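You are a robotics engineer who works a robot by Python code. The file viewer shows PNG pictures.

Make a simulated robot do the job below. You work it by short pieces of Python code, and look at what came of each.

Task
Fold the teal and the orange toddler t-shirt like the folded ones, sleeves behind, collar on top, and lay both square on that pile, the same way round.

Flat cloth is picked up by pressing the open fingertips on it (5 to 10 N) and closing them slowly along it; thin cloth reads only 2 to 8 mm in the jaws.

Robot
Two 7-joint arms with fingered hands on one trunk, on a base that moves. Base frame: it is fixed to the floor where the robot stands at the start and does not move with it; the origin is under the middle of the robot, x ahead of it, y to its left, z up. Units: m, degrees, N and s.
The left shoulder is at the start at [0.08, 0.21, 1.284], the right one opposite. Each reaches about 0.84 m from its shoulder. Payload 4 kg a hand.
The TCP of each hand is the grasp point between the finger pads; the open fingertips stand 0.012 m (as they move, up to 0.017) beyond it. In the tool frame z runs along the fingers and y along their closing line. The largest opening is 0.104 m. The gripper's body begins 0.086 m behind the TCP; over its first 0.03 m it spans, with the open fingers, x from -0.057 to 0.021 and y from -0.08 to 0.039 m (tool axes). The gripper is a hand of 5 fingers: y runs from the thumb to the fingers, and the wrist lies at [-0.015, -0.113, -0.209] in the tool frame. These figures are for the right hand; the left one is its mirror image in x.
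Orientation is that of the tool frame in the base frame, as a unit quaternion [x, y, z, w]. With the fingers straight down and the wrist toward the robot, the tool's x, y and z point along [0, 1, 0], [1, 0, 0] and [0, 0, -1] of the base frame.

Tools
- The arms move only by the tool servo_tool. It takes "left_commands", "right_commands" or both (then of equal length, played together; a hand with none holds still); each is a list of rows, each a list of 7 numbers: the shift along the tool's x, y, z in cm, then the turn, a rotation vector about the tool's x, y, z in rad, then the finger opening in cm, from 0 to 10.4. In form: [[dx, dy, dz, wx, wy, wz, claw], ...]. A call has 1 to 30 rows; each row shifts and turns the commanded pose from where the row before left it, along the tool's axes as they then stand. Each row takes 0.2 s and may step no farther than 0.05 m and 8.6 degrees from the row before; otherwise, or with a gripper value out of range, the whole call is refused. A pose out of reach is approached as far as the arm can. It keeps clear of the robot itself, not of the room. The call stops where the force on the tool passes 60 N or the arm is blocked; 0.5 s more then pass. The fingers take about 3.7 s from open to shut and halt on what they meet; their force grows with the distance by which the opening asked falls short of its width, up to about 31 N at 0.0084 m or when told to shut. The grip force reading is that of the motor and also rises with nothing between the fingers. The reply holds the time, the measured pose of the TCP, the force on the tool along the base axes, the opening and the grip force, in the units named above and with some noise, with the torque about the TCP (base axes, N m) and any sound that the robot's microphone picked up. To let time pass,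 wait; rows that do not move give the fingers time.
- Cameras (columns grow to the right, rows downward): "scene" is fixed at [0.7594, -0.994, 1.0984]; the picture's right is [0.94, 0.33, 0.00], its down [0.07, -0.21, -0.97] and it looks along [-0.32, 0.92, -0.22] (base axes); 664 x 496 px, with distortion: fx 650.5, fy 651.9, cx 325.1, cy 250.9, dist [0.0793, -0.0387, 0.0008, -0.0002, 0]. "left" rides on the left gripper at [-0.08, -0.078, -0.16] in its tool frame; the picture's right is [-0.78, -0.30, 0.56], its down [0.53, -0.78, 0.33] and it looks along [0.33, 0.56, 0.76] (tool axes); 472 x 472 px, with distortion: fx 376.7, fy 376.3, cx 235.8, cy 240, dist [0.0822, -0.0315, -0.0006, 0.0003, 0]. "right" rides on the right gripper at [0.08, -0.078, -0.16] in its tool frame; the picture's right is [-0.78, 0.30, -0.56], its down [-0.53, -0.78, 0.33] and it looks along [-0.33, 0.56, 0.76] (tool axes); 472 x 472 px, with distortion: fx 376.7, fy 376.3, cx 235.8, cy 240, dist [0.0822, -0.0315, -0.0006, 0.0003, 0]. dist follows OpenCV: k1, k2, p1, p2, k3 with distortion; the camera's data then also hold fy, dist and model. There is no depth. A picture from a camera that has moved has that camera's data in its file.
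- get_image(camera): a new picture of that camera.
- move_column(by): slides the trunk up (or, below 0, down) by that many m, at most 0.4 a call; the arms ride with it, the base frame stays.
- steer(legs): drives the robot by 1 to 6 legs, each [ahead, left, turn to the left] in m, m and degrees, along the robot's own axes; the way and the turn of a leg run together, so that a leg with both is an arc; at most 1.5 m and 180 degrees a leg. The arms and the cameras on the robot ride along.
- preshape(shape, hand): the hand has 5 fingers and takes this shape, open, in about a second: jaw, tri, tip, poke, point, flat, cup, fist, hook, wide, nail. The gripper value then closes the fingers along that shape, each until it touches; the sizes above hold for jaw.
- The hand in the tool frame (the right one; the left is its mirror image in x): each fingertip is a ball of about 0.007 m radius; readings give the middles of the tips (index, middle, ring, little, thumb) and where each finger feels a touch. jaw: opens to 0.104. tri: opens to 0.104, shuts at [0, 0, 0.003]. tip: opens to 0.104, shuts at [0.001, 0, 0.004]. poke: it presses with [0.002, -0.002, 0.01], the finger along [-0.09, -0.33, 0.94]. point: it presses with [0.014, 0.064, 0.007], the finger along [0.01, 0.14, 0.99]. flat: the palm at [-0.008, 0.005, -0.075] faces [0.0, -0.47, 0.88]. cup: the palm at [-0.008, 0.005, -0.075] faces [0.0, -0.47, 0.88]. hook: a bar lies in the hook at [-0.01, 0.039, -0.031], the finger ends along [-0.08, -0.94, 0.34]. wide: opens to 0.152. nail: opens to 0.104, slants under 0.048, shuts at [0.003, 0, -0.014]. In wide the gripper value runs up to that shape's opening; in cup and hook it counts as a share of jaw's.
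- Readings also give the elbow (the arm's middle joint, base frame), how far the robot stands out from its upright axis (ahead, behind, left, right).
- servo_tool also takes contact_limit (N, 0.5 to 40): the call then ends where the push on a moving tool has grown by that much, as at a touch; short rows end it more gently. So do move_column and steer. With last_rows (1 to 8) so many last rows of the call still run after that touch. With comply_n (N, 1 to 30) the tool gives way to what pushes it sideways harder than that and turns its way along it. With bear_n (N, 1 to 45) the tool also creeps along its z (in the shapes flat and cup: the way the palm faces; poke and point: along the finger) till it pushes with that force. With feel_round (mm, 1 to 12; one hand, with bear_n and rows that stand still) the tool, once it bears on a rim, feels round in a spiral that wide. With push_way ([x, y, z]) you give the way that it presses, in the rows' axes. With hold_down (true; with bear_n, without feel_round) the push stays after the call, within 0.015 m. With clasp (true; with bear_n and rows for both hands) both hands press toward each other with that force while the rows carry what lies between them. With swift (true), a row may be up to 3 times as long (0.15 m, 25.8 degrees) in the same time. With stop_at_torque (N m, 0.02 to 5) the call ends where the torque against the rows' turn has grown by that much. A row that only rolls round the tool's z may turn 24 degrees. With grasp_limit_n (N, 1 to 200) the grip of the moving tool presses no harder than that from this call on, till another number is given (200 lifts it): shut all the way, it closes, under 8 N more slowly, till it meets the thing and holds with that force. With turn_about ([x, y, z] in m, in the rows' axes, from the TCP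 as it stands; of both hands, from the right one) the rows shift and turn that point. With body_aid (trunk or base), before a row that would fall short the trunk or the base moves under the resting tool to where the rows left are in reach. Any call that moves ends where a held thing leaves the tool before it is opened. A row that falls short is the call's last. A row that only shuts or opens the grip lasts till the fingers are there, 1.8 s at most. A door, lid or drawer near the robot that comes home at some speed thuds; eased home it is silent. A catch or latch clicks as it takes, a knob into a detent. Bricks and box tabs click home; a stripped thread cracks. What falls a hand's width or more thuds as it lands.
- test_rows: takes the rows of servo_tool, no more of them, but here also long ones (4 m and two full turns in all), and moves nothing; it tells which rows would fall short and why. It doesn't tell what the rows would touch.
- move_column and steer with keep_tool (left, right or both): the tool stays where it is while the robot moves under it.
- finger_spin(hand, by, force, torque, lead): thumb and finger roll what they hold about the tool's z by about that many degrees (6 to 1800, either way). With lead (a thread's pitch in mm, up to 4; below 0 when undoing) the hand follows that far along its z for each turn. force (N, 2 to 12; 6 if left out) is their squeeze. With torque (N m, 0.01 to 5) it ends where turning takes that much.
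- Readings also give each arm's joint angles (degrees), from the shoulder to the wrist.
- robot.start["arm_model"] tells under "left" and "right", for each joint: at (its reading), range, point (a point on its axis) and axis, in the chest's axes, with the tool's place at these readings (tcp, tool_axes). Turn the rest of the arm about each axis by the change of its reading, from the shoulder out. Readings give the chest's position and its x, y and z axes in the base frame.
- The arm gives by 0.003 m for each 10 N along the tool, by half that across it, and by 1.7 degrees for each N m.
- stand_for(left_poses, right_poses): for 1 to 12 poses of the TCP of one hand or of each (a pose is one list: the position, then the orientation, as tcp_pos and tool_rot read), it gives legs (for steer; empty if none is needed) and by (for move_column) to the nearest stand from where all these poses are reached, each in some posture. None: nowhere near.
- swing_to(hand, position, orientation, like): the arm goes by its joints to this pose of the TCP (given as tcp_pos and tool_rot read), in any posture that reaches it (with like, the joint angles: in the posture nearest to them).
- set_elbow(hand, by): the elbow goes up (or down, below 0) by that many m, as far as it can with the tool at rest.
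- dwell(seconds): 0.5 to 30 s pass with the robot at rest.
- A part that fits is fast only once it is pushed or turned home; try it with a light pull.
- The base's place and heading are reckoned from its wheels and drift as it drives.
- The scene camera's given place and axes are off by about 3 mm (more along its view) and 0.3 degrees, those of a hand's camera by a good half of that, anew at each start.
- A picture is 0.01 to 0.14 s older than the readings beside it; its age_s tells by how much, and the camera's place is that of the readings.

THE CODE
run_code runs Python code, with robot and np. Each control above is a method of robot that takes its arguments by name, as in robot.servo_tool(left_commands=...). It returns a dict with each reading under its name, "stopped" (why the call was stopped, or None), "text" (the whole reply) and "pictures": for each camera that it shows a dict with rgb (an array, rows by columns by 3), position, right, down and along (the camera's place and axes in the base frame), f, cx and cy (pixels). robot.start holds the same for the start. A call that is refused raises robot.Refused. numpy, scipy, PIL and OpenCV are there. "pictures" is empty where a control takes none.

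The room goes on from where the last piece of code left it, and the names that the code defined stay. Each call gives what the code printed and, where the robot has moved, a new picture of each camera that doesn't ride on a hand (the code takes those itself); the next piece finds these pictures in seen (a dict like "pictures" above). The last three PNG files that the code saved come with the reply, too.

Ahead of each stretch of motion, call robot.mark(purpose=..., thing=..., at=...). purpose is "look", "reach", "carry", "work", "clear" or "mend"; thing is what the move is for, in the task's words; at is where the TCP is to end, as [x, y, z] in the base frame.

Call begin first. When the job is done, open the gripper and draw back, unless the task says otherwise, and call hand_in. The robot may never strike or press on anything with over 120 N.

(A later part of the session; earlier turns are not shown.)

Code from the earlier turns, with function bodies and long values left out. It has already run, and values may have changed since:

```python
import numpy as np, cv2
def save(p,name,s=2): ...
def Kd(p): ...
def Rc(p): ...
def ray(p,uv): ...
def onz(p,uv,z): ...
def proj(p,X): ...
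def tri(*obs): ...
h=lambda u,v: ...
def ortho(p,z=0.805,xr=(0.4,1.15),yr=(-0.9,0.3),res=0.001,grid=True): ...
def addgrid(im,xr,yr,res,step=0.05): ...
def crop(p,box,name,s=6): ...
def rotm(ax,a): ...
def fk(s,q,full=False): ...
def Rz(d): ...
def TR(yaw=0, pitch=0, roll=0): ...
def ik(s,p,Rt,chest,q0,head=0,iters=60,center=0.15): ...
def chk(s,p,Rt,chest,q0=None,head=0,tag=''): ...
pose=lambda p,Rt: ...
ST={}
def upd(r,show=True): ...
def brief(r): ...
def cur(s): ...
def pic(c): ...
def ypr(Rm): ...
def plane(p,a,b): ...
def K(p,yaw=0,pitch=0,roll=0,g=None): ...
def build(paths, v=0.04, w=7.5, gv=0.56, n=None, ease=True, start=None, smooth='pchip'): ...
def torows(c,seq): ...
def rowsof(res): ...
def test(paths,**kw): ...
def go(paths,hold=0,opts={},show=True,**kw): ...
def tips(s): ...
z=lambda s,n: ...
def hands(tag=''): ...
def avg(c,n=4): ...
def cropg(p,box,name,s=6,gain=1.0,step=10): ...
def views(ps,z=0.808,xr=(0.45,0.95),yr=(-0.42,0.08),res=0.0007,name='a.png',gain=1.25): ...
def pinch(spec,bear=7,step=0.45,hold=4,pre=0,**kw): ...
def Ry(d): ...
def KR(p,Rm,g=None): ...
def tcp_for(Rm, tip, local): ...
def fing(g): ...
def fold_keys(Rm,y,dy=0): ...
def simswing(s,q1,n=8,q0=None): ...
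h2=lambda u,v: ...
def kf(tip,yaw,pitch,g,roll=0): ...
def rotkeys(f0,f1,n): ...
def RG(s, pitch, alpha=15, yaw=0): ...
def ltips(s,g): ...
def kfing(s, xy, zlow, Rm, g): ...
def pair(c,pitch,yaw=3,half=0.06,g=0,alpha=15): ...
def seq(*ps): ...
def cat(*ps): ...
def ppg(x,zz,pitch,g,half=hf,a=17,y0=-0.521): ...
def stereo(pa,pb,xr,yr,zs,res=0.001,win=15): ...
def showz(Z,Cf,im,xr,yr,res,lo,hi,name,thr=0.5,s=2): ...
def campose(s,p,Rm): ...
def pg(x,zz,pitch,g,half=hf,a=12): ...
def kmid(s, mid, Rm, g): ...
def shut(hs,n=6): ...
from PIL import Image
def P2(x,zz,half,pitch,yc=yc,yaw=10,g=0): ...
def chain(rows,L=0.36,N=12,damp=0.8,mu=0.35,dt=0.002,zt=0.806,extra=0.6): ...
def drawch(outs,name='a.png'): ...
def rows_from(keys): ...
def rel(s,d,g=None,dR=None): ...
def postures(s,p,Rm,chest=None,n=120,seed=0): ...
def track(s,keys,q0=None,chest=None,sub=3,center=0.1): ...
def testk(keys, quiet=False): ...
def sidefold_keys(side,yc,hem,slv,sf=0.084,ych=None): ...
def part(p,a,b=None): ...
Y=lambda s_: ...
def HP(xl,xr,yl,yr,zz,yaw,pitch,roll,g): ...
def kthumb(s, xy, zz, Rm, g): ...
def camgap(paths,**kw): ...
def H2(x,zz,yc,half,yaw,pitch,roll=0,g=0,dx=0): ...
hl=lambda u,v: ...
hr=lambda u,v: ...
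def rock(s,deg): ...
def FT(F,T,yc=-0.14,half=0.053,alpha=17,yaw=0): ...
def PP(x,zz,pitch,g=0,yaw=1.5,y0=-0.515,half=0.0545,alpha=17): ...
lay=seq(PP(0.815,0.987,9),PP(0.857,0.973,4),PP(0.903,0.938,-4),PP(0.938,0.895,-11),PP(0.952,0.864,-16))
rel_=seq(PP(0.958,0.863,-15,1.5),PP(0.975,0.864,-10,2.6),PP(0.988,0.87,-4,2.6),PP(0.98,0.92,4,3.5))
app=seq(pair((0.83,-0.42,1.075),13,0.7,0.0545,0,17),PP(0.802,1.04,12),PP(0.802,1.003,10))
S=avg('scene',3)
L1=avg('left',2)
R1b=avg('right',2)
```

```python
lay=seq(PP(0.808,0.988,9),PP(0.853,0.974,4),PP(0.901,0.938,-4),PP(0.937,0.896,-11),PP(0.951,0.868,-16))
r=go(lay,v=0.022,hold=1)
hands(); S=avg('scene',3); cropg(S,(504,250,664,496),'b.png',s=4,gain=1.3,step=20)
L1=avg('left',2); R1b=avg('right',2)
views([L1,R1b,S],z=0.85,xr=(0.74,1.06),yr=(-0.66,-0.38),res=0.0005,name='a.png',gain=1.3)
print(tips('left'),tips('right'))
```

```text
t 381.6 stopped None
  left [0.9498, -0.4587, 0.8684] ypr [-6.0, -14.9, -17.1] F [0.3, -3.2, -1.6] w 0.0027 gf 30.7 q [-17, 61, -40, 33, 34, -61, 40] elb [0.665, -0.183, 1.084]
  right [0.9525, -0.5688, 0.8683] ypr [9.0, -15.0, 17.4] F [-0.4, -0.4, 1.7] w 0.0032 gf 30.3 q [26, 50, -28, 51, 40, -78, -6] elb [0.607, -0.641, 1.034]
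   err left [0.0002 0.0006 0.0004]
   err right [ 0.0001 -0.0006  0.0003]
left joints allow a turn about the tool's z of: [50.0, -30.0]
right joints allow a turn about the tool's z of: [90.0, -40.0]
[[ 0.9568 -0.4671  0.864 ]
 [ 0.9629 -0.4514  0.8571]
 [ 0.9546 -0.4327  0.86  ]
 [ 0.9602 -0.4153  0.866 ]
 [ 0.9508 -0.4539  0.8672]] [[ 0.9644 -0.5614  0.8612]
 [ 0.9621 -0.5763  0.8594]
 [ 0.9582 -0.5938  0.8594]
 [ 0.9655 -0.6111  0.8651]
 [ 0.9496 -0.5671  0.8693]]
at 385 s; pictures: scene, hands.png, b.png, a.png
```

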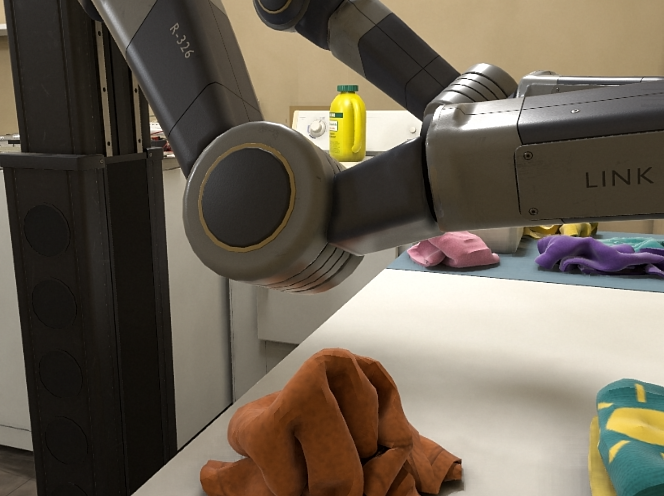

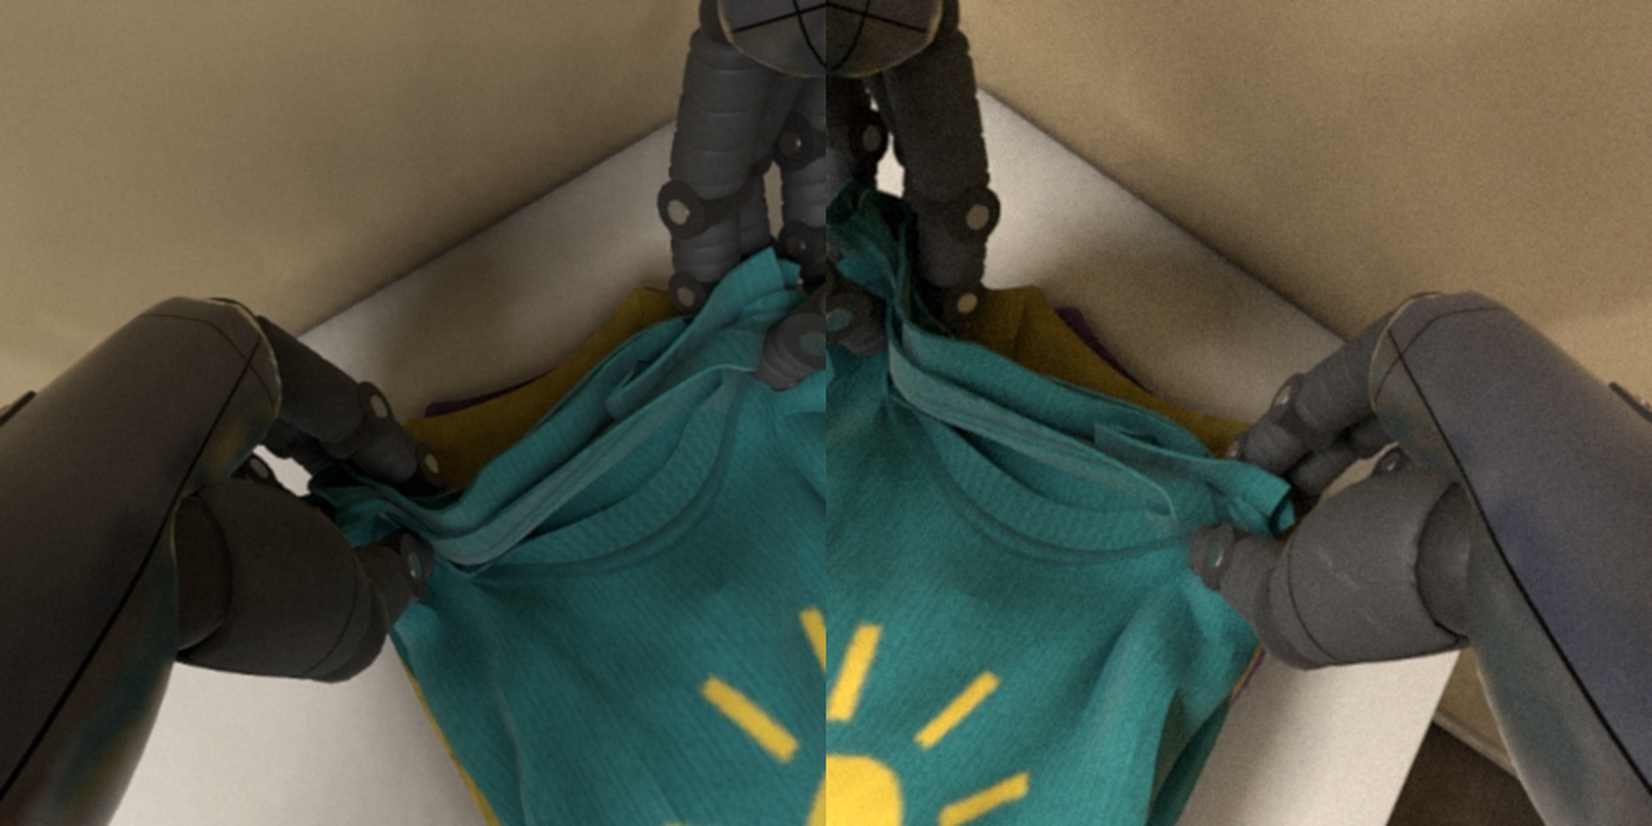

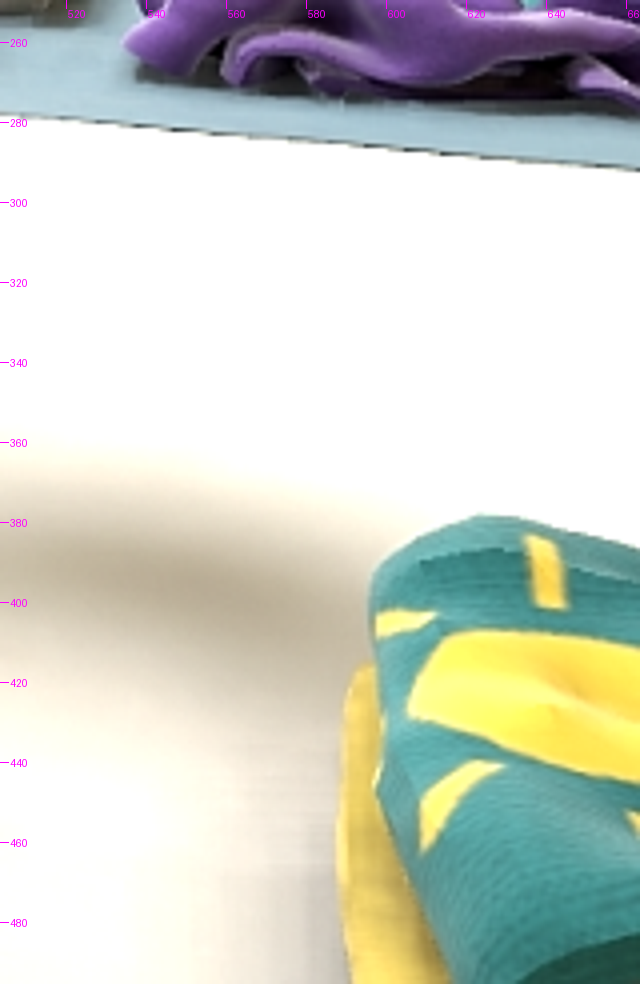

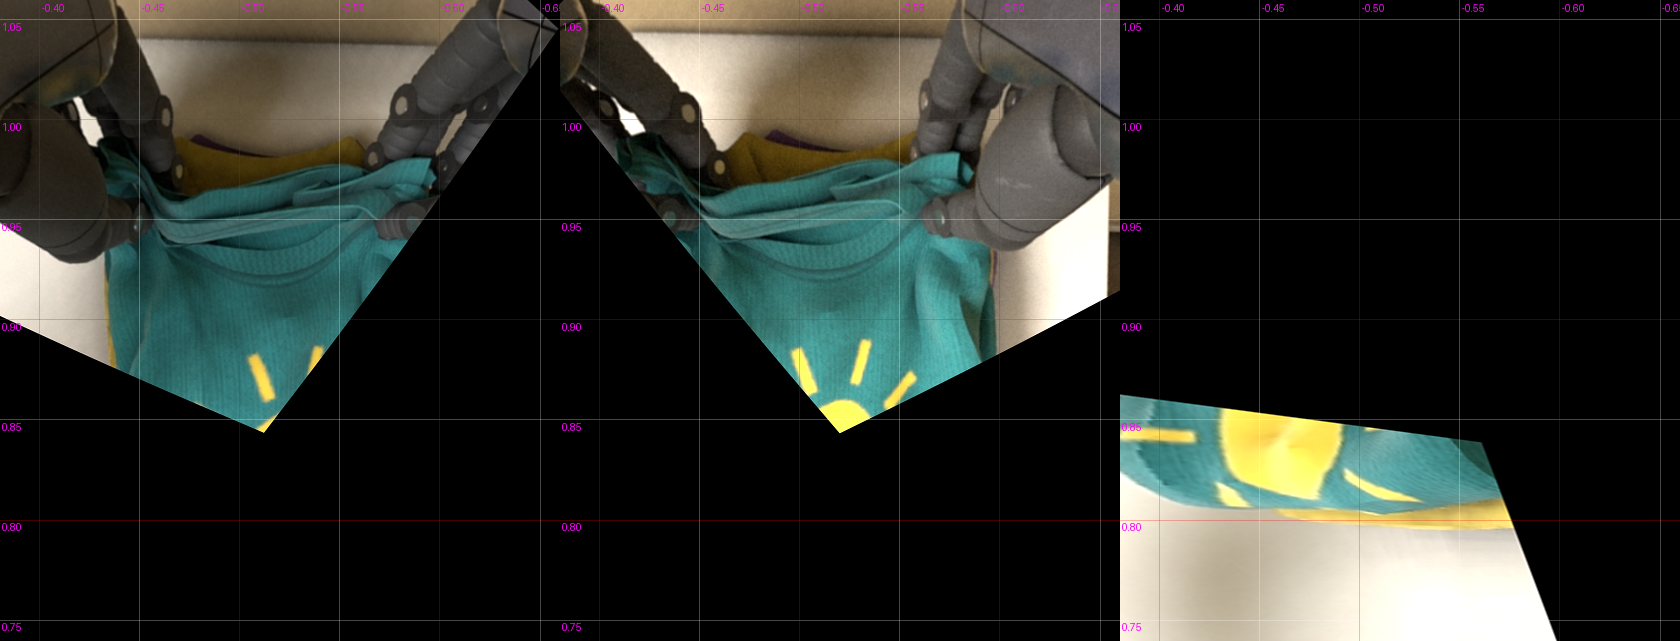

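```python
robot.mark(purpose='clear',thing='teal t-shirt',at=[0.985,-0.513,0.92])
r=go(seq(PP(0.958,0.865,-15,1.5),PP(0.972,0.865,-11,2.8)),v=0.01,ease=False,hold=2)
hands(); print(tips('left'),tips('right'))
```

```text
t 386.9 stopped None
  left [0.9712, -0.458, 0.8648] ypr [-6.0, -10.0, -16.7] F [0.1, -2.1, -1.8] w 0.0272 gf 0.1 q [-18, 62, -40, 30, 32, -55, 39] elb [0.665, -0.184, 1.085]
  right [0.9731, -0.5676, 0.8645] ypr [9.3, -9.9, 16.3] F [0.1, -1.2, 0.7] w 0.0278 gf 0.2 q [25, 50, -28, 50, 41, -72, -9] elb [0.608, -0.637, 1.033]
   err left [ 0.0006  0.0007 -0.0002]
   err right [-0.0003  0.0001 -0.0005]
left joints allow a turn about the tool's z of: [50.0, -30.0]
right joints allow a turn about the tool's z of: [90.0, -40.0]
[[ 0.9908 -0.4668  0.8597]
 [ 0.9916 -0.4509  0.854 ]
 [ 0.9937 -0.4338  0.8532]
 [ 0.9983 -0.4163  0.86  ]
 [ 0.9487 -0.4565  0.8658]] [[ 0.993  -0.5579  0.8591]
 [ 0.994  -0.5733  0.8535]
 [ 0.9981 -0.5902  0.8528]
 [ 1.0031 -0.6079  0.8597]
 [ 0.9512 -0.5703  0.8651]]
at 387 s; pictures: scene, hands.png
```

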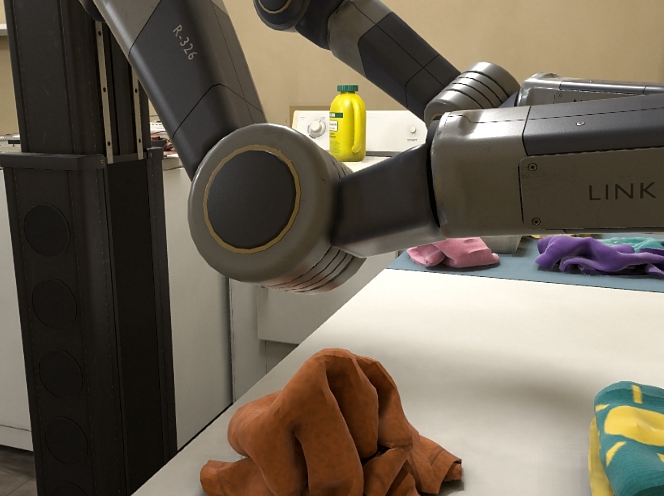

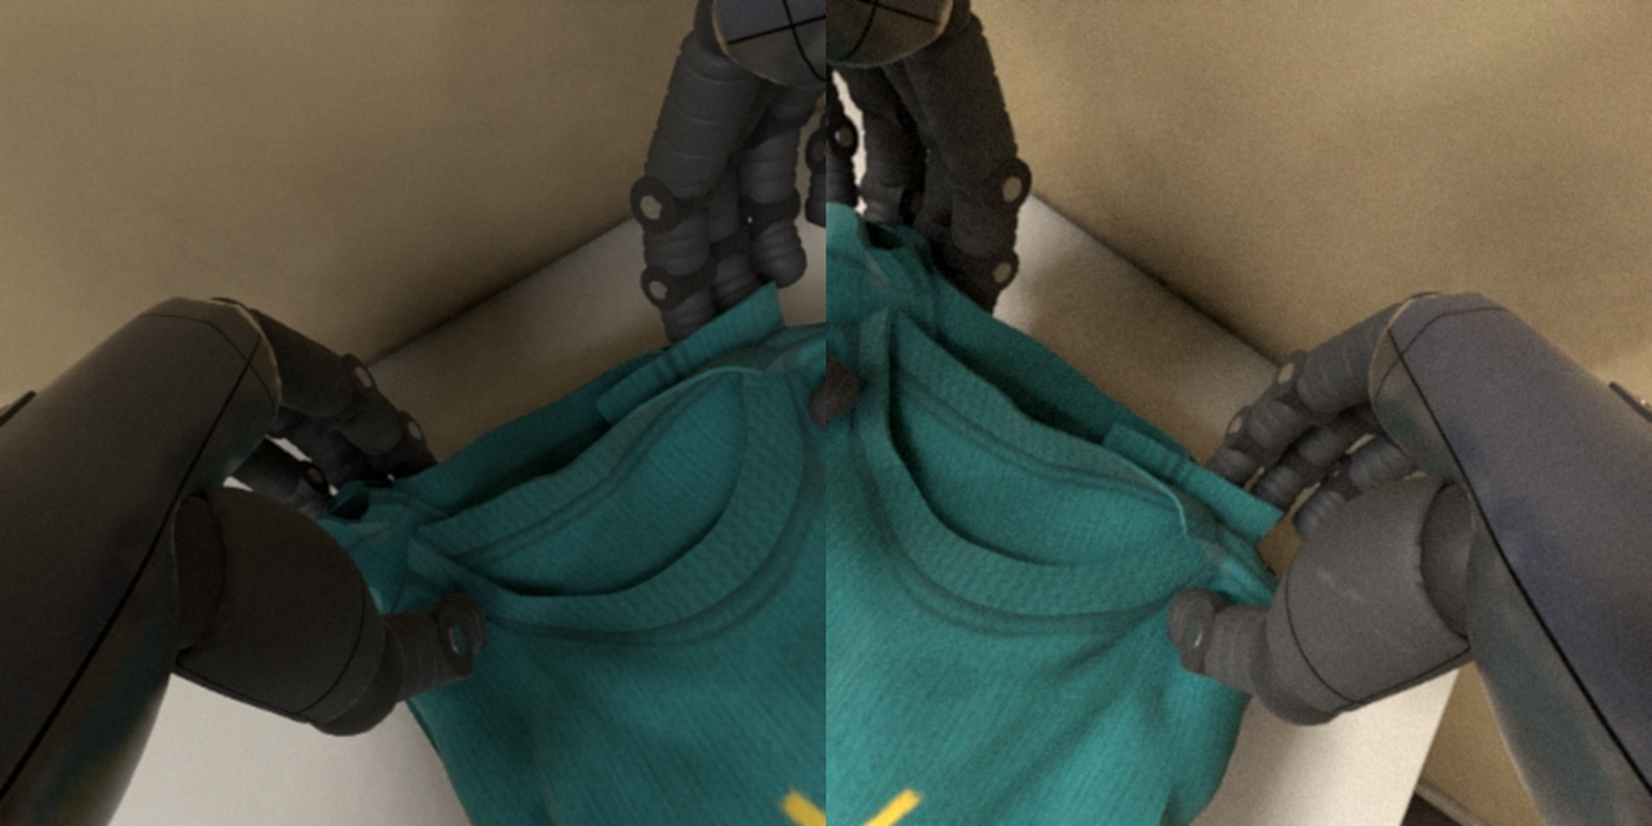

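```python
r=go(seq(PP(0.993,0.865,-3,3.2),PP(0.995,0.885,0,3.2)),v=0.012,ease=False,hold=1)
hands('1'); print(tips('left'),tips('right'))
```

```text
t 388.4 stopped None
  left [0.9934, -0.4584, 0.885] ypr [-5.7, 1.1, -15.1] F [0.4, -2.1, -2.1] w 0.0314 gf 0.1 q [-15, 59, -46, 38, 24, -50, 46] elb [0.663, -0.168, 1.076]
  right [0.9967, -0.568, 0.8851] ypr [8.7, 0.9, 15.4] F [-0.4, -2.1, -0.1] w 0.0314 gf 0.0 q [27, 47, -28, 56, 42, -64, -12] elb [0.594, -0.639, 1.022]
   err left [-0.0002 -0.0003  0.    ]
   err right [ 0.0003 -0.0009  0.0001]
left joints allow a turn about the tool's z of: [60.0, -40.0]
right joints allow a turn about the tool's z of: [100.0, -50.0]
[[ 1.016  -0.4671  0.8835]
 [ 1.0175 -0.4511  0.8788]
 [ 1.0186 -0.4341  0.8777]
 [ 1.023  -0.4161  0.8858]
 [ 0.9692 -0.4563  0.8822]] [[ 1.0184 -0.5577  0.8836]
 [ 1.0207 -0.5735  0.8792]
 [ 1.0244 -0.5905  0.8785]
 [ 1.0284 -0.6089  0.8849]
 [ 0.9731 -0.5708  0.8814]]
at 388 s; pictures: scene, hands1.png
```

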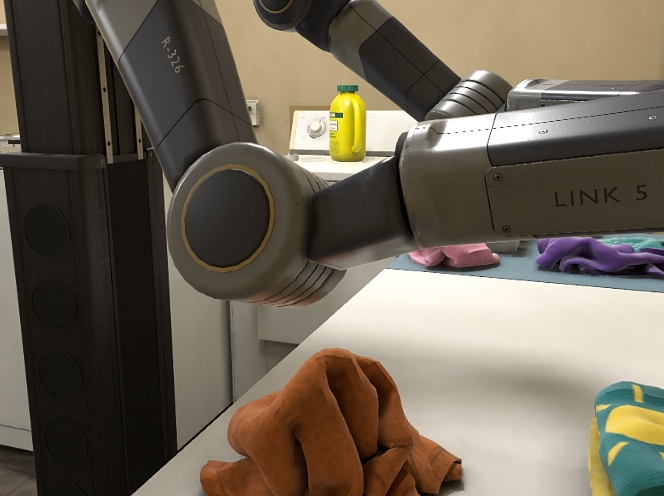

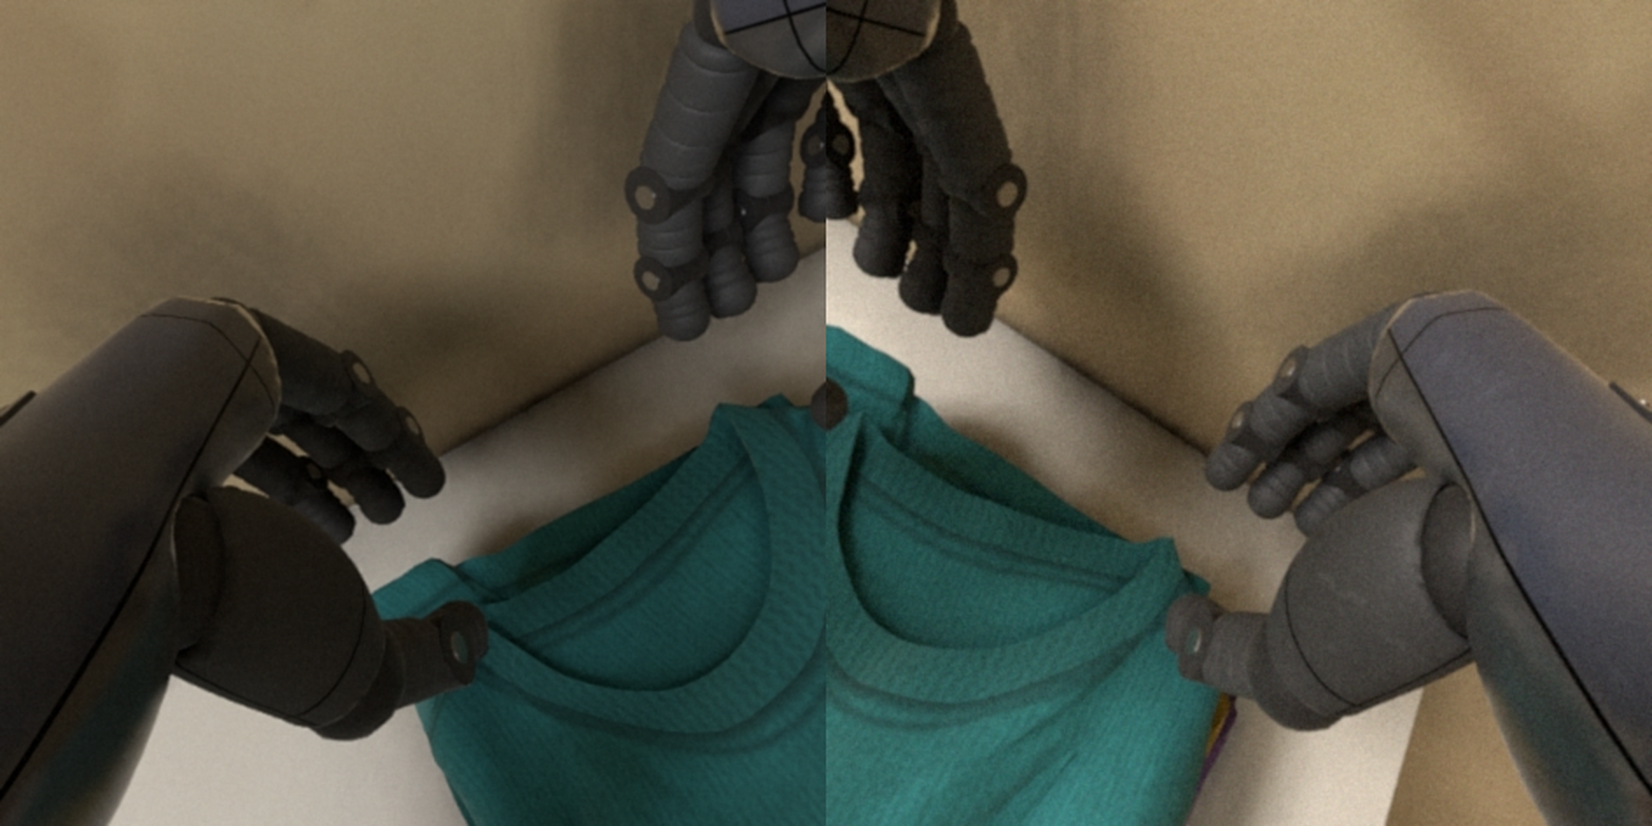

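```python
pp={'left':[KR((0.975,-0.45,0.94),RG('left',2,15),3.6),K((0.89,-0.41,1.01),-12,-8,0,4.0)],'right':[KR((0.975,-0.575,0.94),RG('right',2,15),3.6),K((0.89,-0.60,1.01),12,-8,0,4.0)]}
t=test(pp,v=0.035)
if 'every row' in t['text']:
    r=go(pp,v=0.035)
    hands(); L1=avg('left',3); R1b=avg('right',3); S=avg('scene',2)
    views([L1,R1b],z=0.86,xr=(0.74,1.06),yr=(-0.67,-0.36),res=0.0004,name='a.png',gain=1.3)
    TL1,TR1=L1,R1b
```

```text
7 rows: every row is in reach
left fingertips at the last pose, as now bent (base frame): [[0.91, -0.42, 1.003], [0.914, -0.403, 1.003], [0.918, -0.387, 1.007], [0.924, -0.373, 1.018], [0.866, -0.405, 1.01]]
right fingertips at the last pose, as now bent (base frame): [[0.91, -0.588, 1.003], [0.913, -0.605, 1.003], [0.918, -0.62, 1.007], [0.924, -0.636, 1.018], [0.865, -0.604, 1.01]]
t 390.3 stopped None
  left [0.8895, -0.4094, 1.0102] ypr [-11.9, -7.7, -0.2] F [0.5, -1.7, -2.0] w 0.039 gf 0.0 q [-7, 64, -49, 70, 27, -93, 42] elb [0.681, -0.138, 1.099]
  right [0.8895, -0.5999, 1.01] ypr [11.8, -7.7, -0.0] F [1.1, -0.6, 0.1] w 0.0388 gf 0.0 q [36, 50, -34, 88, 34, -99, -2] elb [0.585, -0.675, 1.035]
   err left [-0.0005  0.0006  0.0002]
   err right [-0.0005  0.0001  0.    ]
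left joints allow a turn about the tool's z of: [100.0, -80.0]
right joints allow a turn about the tool's z of: [60.0, -100.0]
at 390 s; pictures: scene, hands.png, a.png
```

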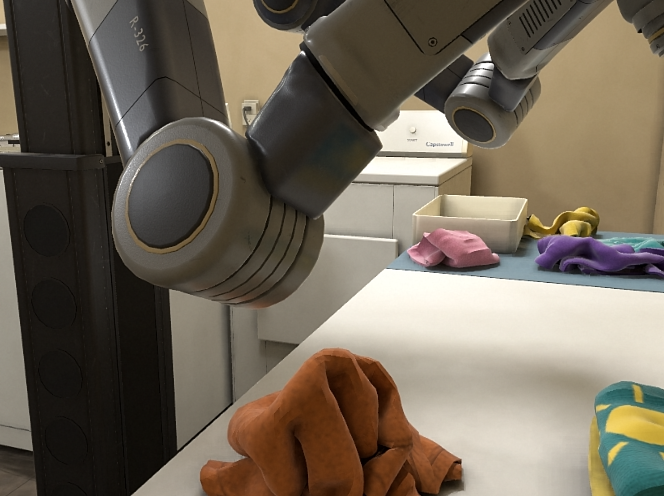

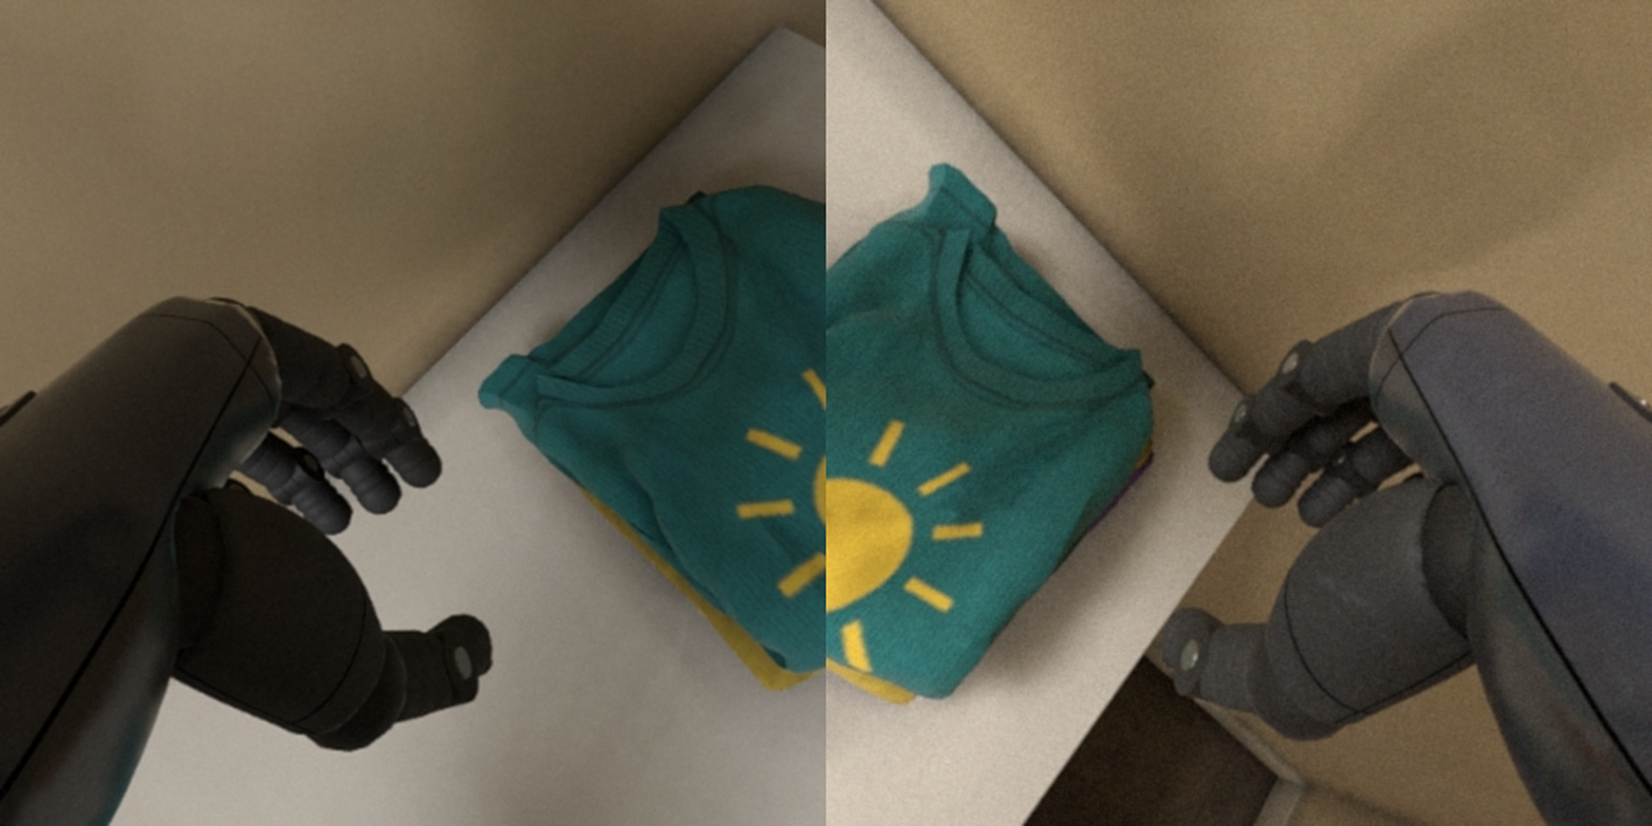

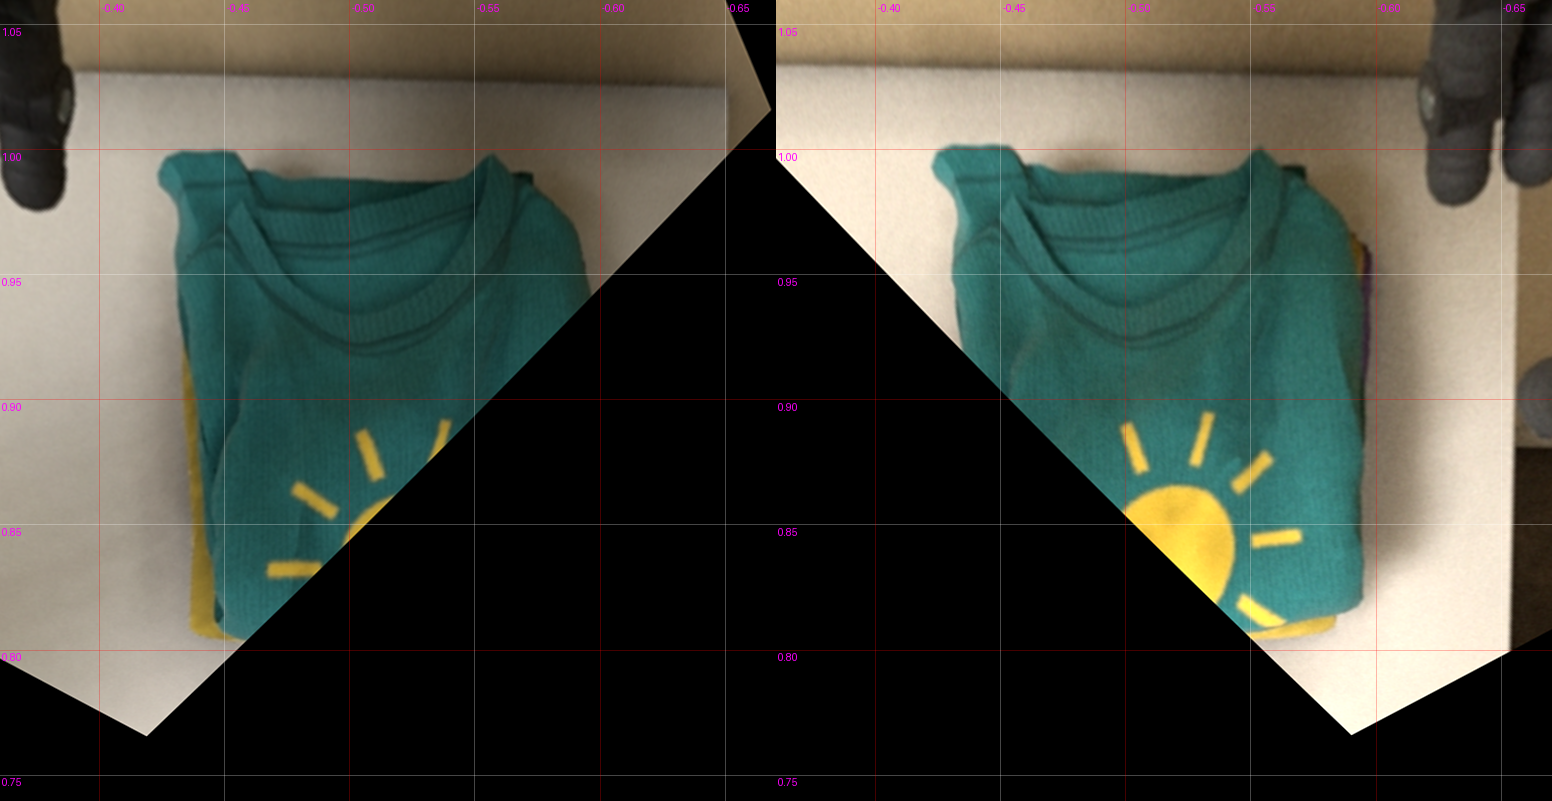

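```python
print('ray R-mid',tri((L1,hl(815,388)),(R1b,hr(888,443))))
print('collar low',tri((L1,hl(672,358)),(R1b,hr(985,378))))
print('R collar tip',tri((L1,hl(663,209)),(R1b,hr(1139,350))))
print('L collar tip',tri((L1,hl(537,376)),(R1b,hr(968,230))))
print('sun ray near-right',tri((S,(617,450)),(R1b,hr(856,645))))
print('sun ray left',tri((S,(640,392)),(L1,hl(765,510))))
print('R1' in globals(),'L8' in globals())
cropg(S,(190,335,475,496),'b.png',s=5,gain=1.5,step=20)
for nm in('R1','L8'):
    p=globals()[nm]; print(nm,np.round(p['position'],3),np.round(p['along'],2))
Image.fromarray(np.hstack([np.clip(globals()[nm]['rgb']*1.3,0,255).astype(np.uint8) for nm in('R1','L8')])).resize((1652,826),Image.LANCZOS).save('a.png')
```

```text
ray R-mid (array([ 0.85971919, -0.51384297,  0.97435432]), [0.0009, 0.0009])
collar low (array([ 0.93995128, -0.50893575,  0.84180555]), [0.0023, 0.0023])
R collar tip (array([ 0.98769827, -0.55203016,  0.88007944]), [0.0017, 0.0017])
L collar tip (array([ 0.97668746, -0.45615172,  0.8663119 ]), [0.0014, 0.0014])
sun ray near-right (array([ 0.81344266, -0.55200327,  0.87138866]), [0.0023, 0.0023])
sun ray left (array([ 0.84318357, -0.48357938,  0.88712284]), [0.0125, 0.0125])
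True True
R1 [ 0.5   -0.378  1.209] [ 0.55 -0.33 -0.76]
L8 [ 0.432 -0.184  0.974] [ 0.33 -0.54 -0.77]
at 390 s; pictures: b.png, a.png
```

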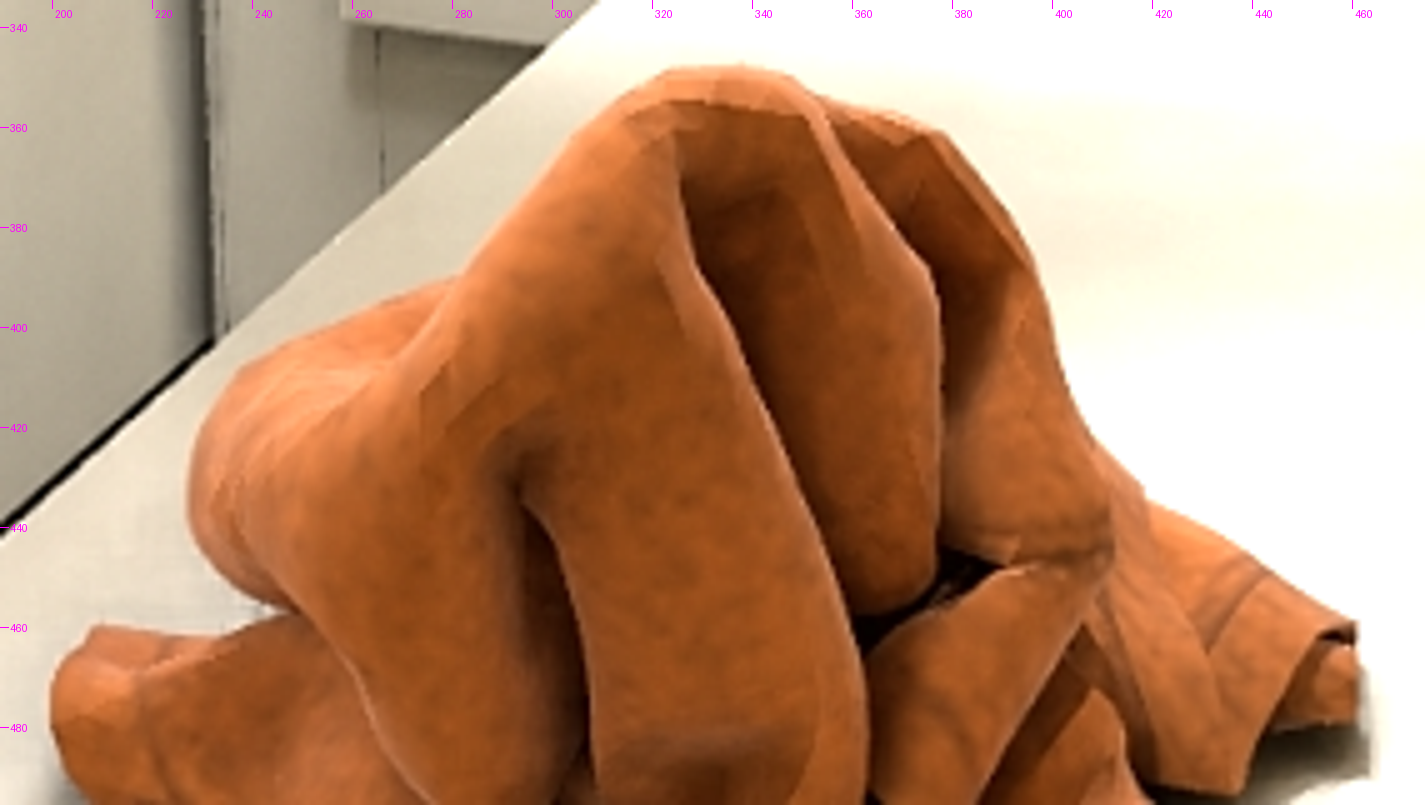

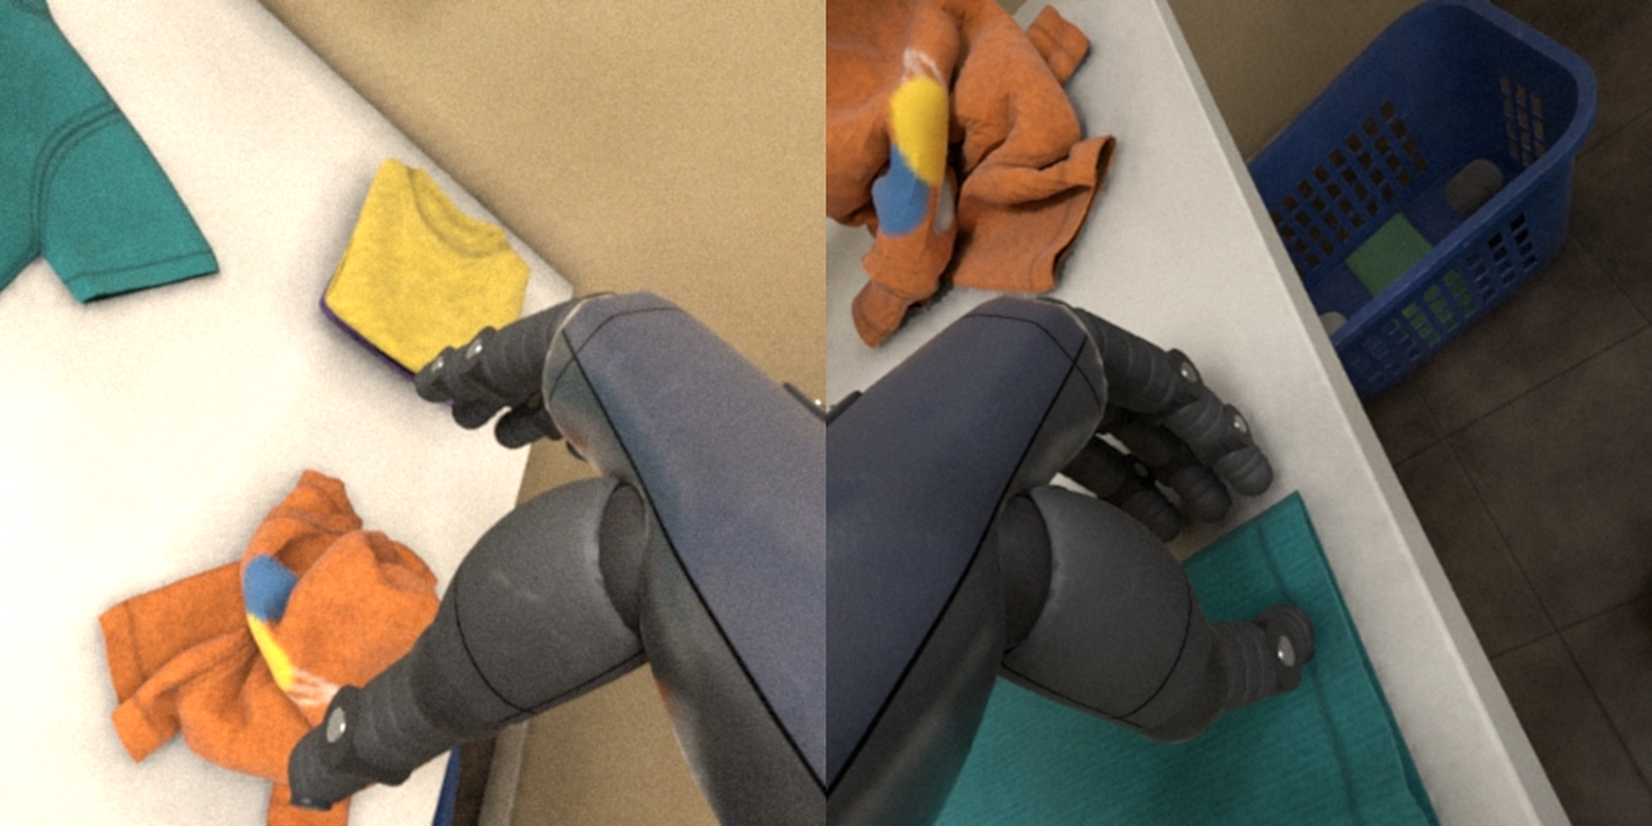

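```python
robot.mark(purpose='reach',thing='orange t-shirt',at=[0.60,-0.52,1.0])
r=upd(robot.steer(legs=[[-0.17,0,0]])); print(ST['robot x, y, heading'])
OL0=avg('left',3); OR0=avg('right',3); hands('0')
pp={'left':[K((0.61,-0.40,0.99),-20,-5,0,4.0)],'right':[K((0.60,-0.61,0.99),15,-5,0,4.0)]}
t=test(pp,v=0.035)
if 'every row' in t['text']:
    r=go(pp,v=0.035)
    hands(); OL1=avg('left',4); OR1=avg('right',4)
    views([OL1,OR1],z=0.82,xr=(0.45,0.77),yr=(-0.70,-0.38),res=0.0004,name='a.png',gain=1.4)
```

```text
t 392.3 stopped None
  left [0.7189, -0.4109, 1.0101] ypr [-12.1, -8.0, -0.2] F [0.1, -1.5, -2.7] w 0.039 gf 0.0 q [-8, 64, -49, 70, 27, -93, 42] elb [0.512, -0.139, 1.099]
  right [0.7173, -0.6013, 1.0098] ypr [11.6, -7.7, 0.2] F [-0.3, -0.4, -0.5] w 0.0388 gf 0.1 q [36, 50, -34, 88, 34, -99, -2] elb [0.413, -0.676, 1.035]
[0.1673, -0.3284, -0.3]
5 rows: every row is in reach
left fingertips at the last pose, as now bent (base frame): [[0.633, -0.415, 0.983], [0.639, -0.399, 0.983], [0.645, -0.383, 0.987], [0.653, -0.37, 0.999], [0.583, -0.39, 0.989]]
right fingertips at the last pose, as now bent (base frame): [[0.623, -0.597, 0.983], [0.629, -0.613, 0.983], [0.634, -0.629, 0.986], [0.64, -0.643, 0.999], [0.573, -0.617, 0.989]]
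t 393.8 stopped None
  left [0.6101, -0.3994, 0.9894] ypr [-20.1, -5.0, 0.0] F [-0.1, -0.6, -0.7] w 0.039 gf 0.1 q [-1, 51, -56, 98, 23, -100, 46] elb [0.474, -0.106, 1.043]
  right [0.5998, -0.6101, 0.9902] ypr [15.2, -4.8, -0.1] F [0.2, -0.2, -0.6] w 0.0388 gf 0.1 q [50, 30, -34, 115, 34, -107, -12] elb [0.322, -0.651, 0.974]
   err left [ 0.0001  0.0006 -0.0006]
   err right [-0.0002 -0.0001  0.0002]
left joints allow a turn about the tool's z of: [150.0, -30.0]
right joints allow a turn about the tool's z of: [50.0, -190.0]
at 394 s; pictures: scene, hands0.png, hands.png, a.png
```

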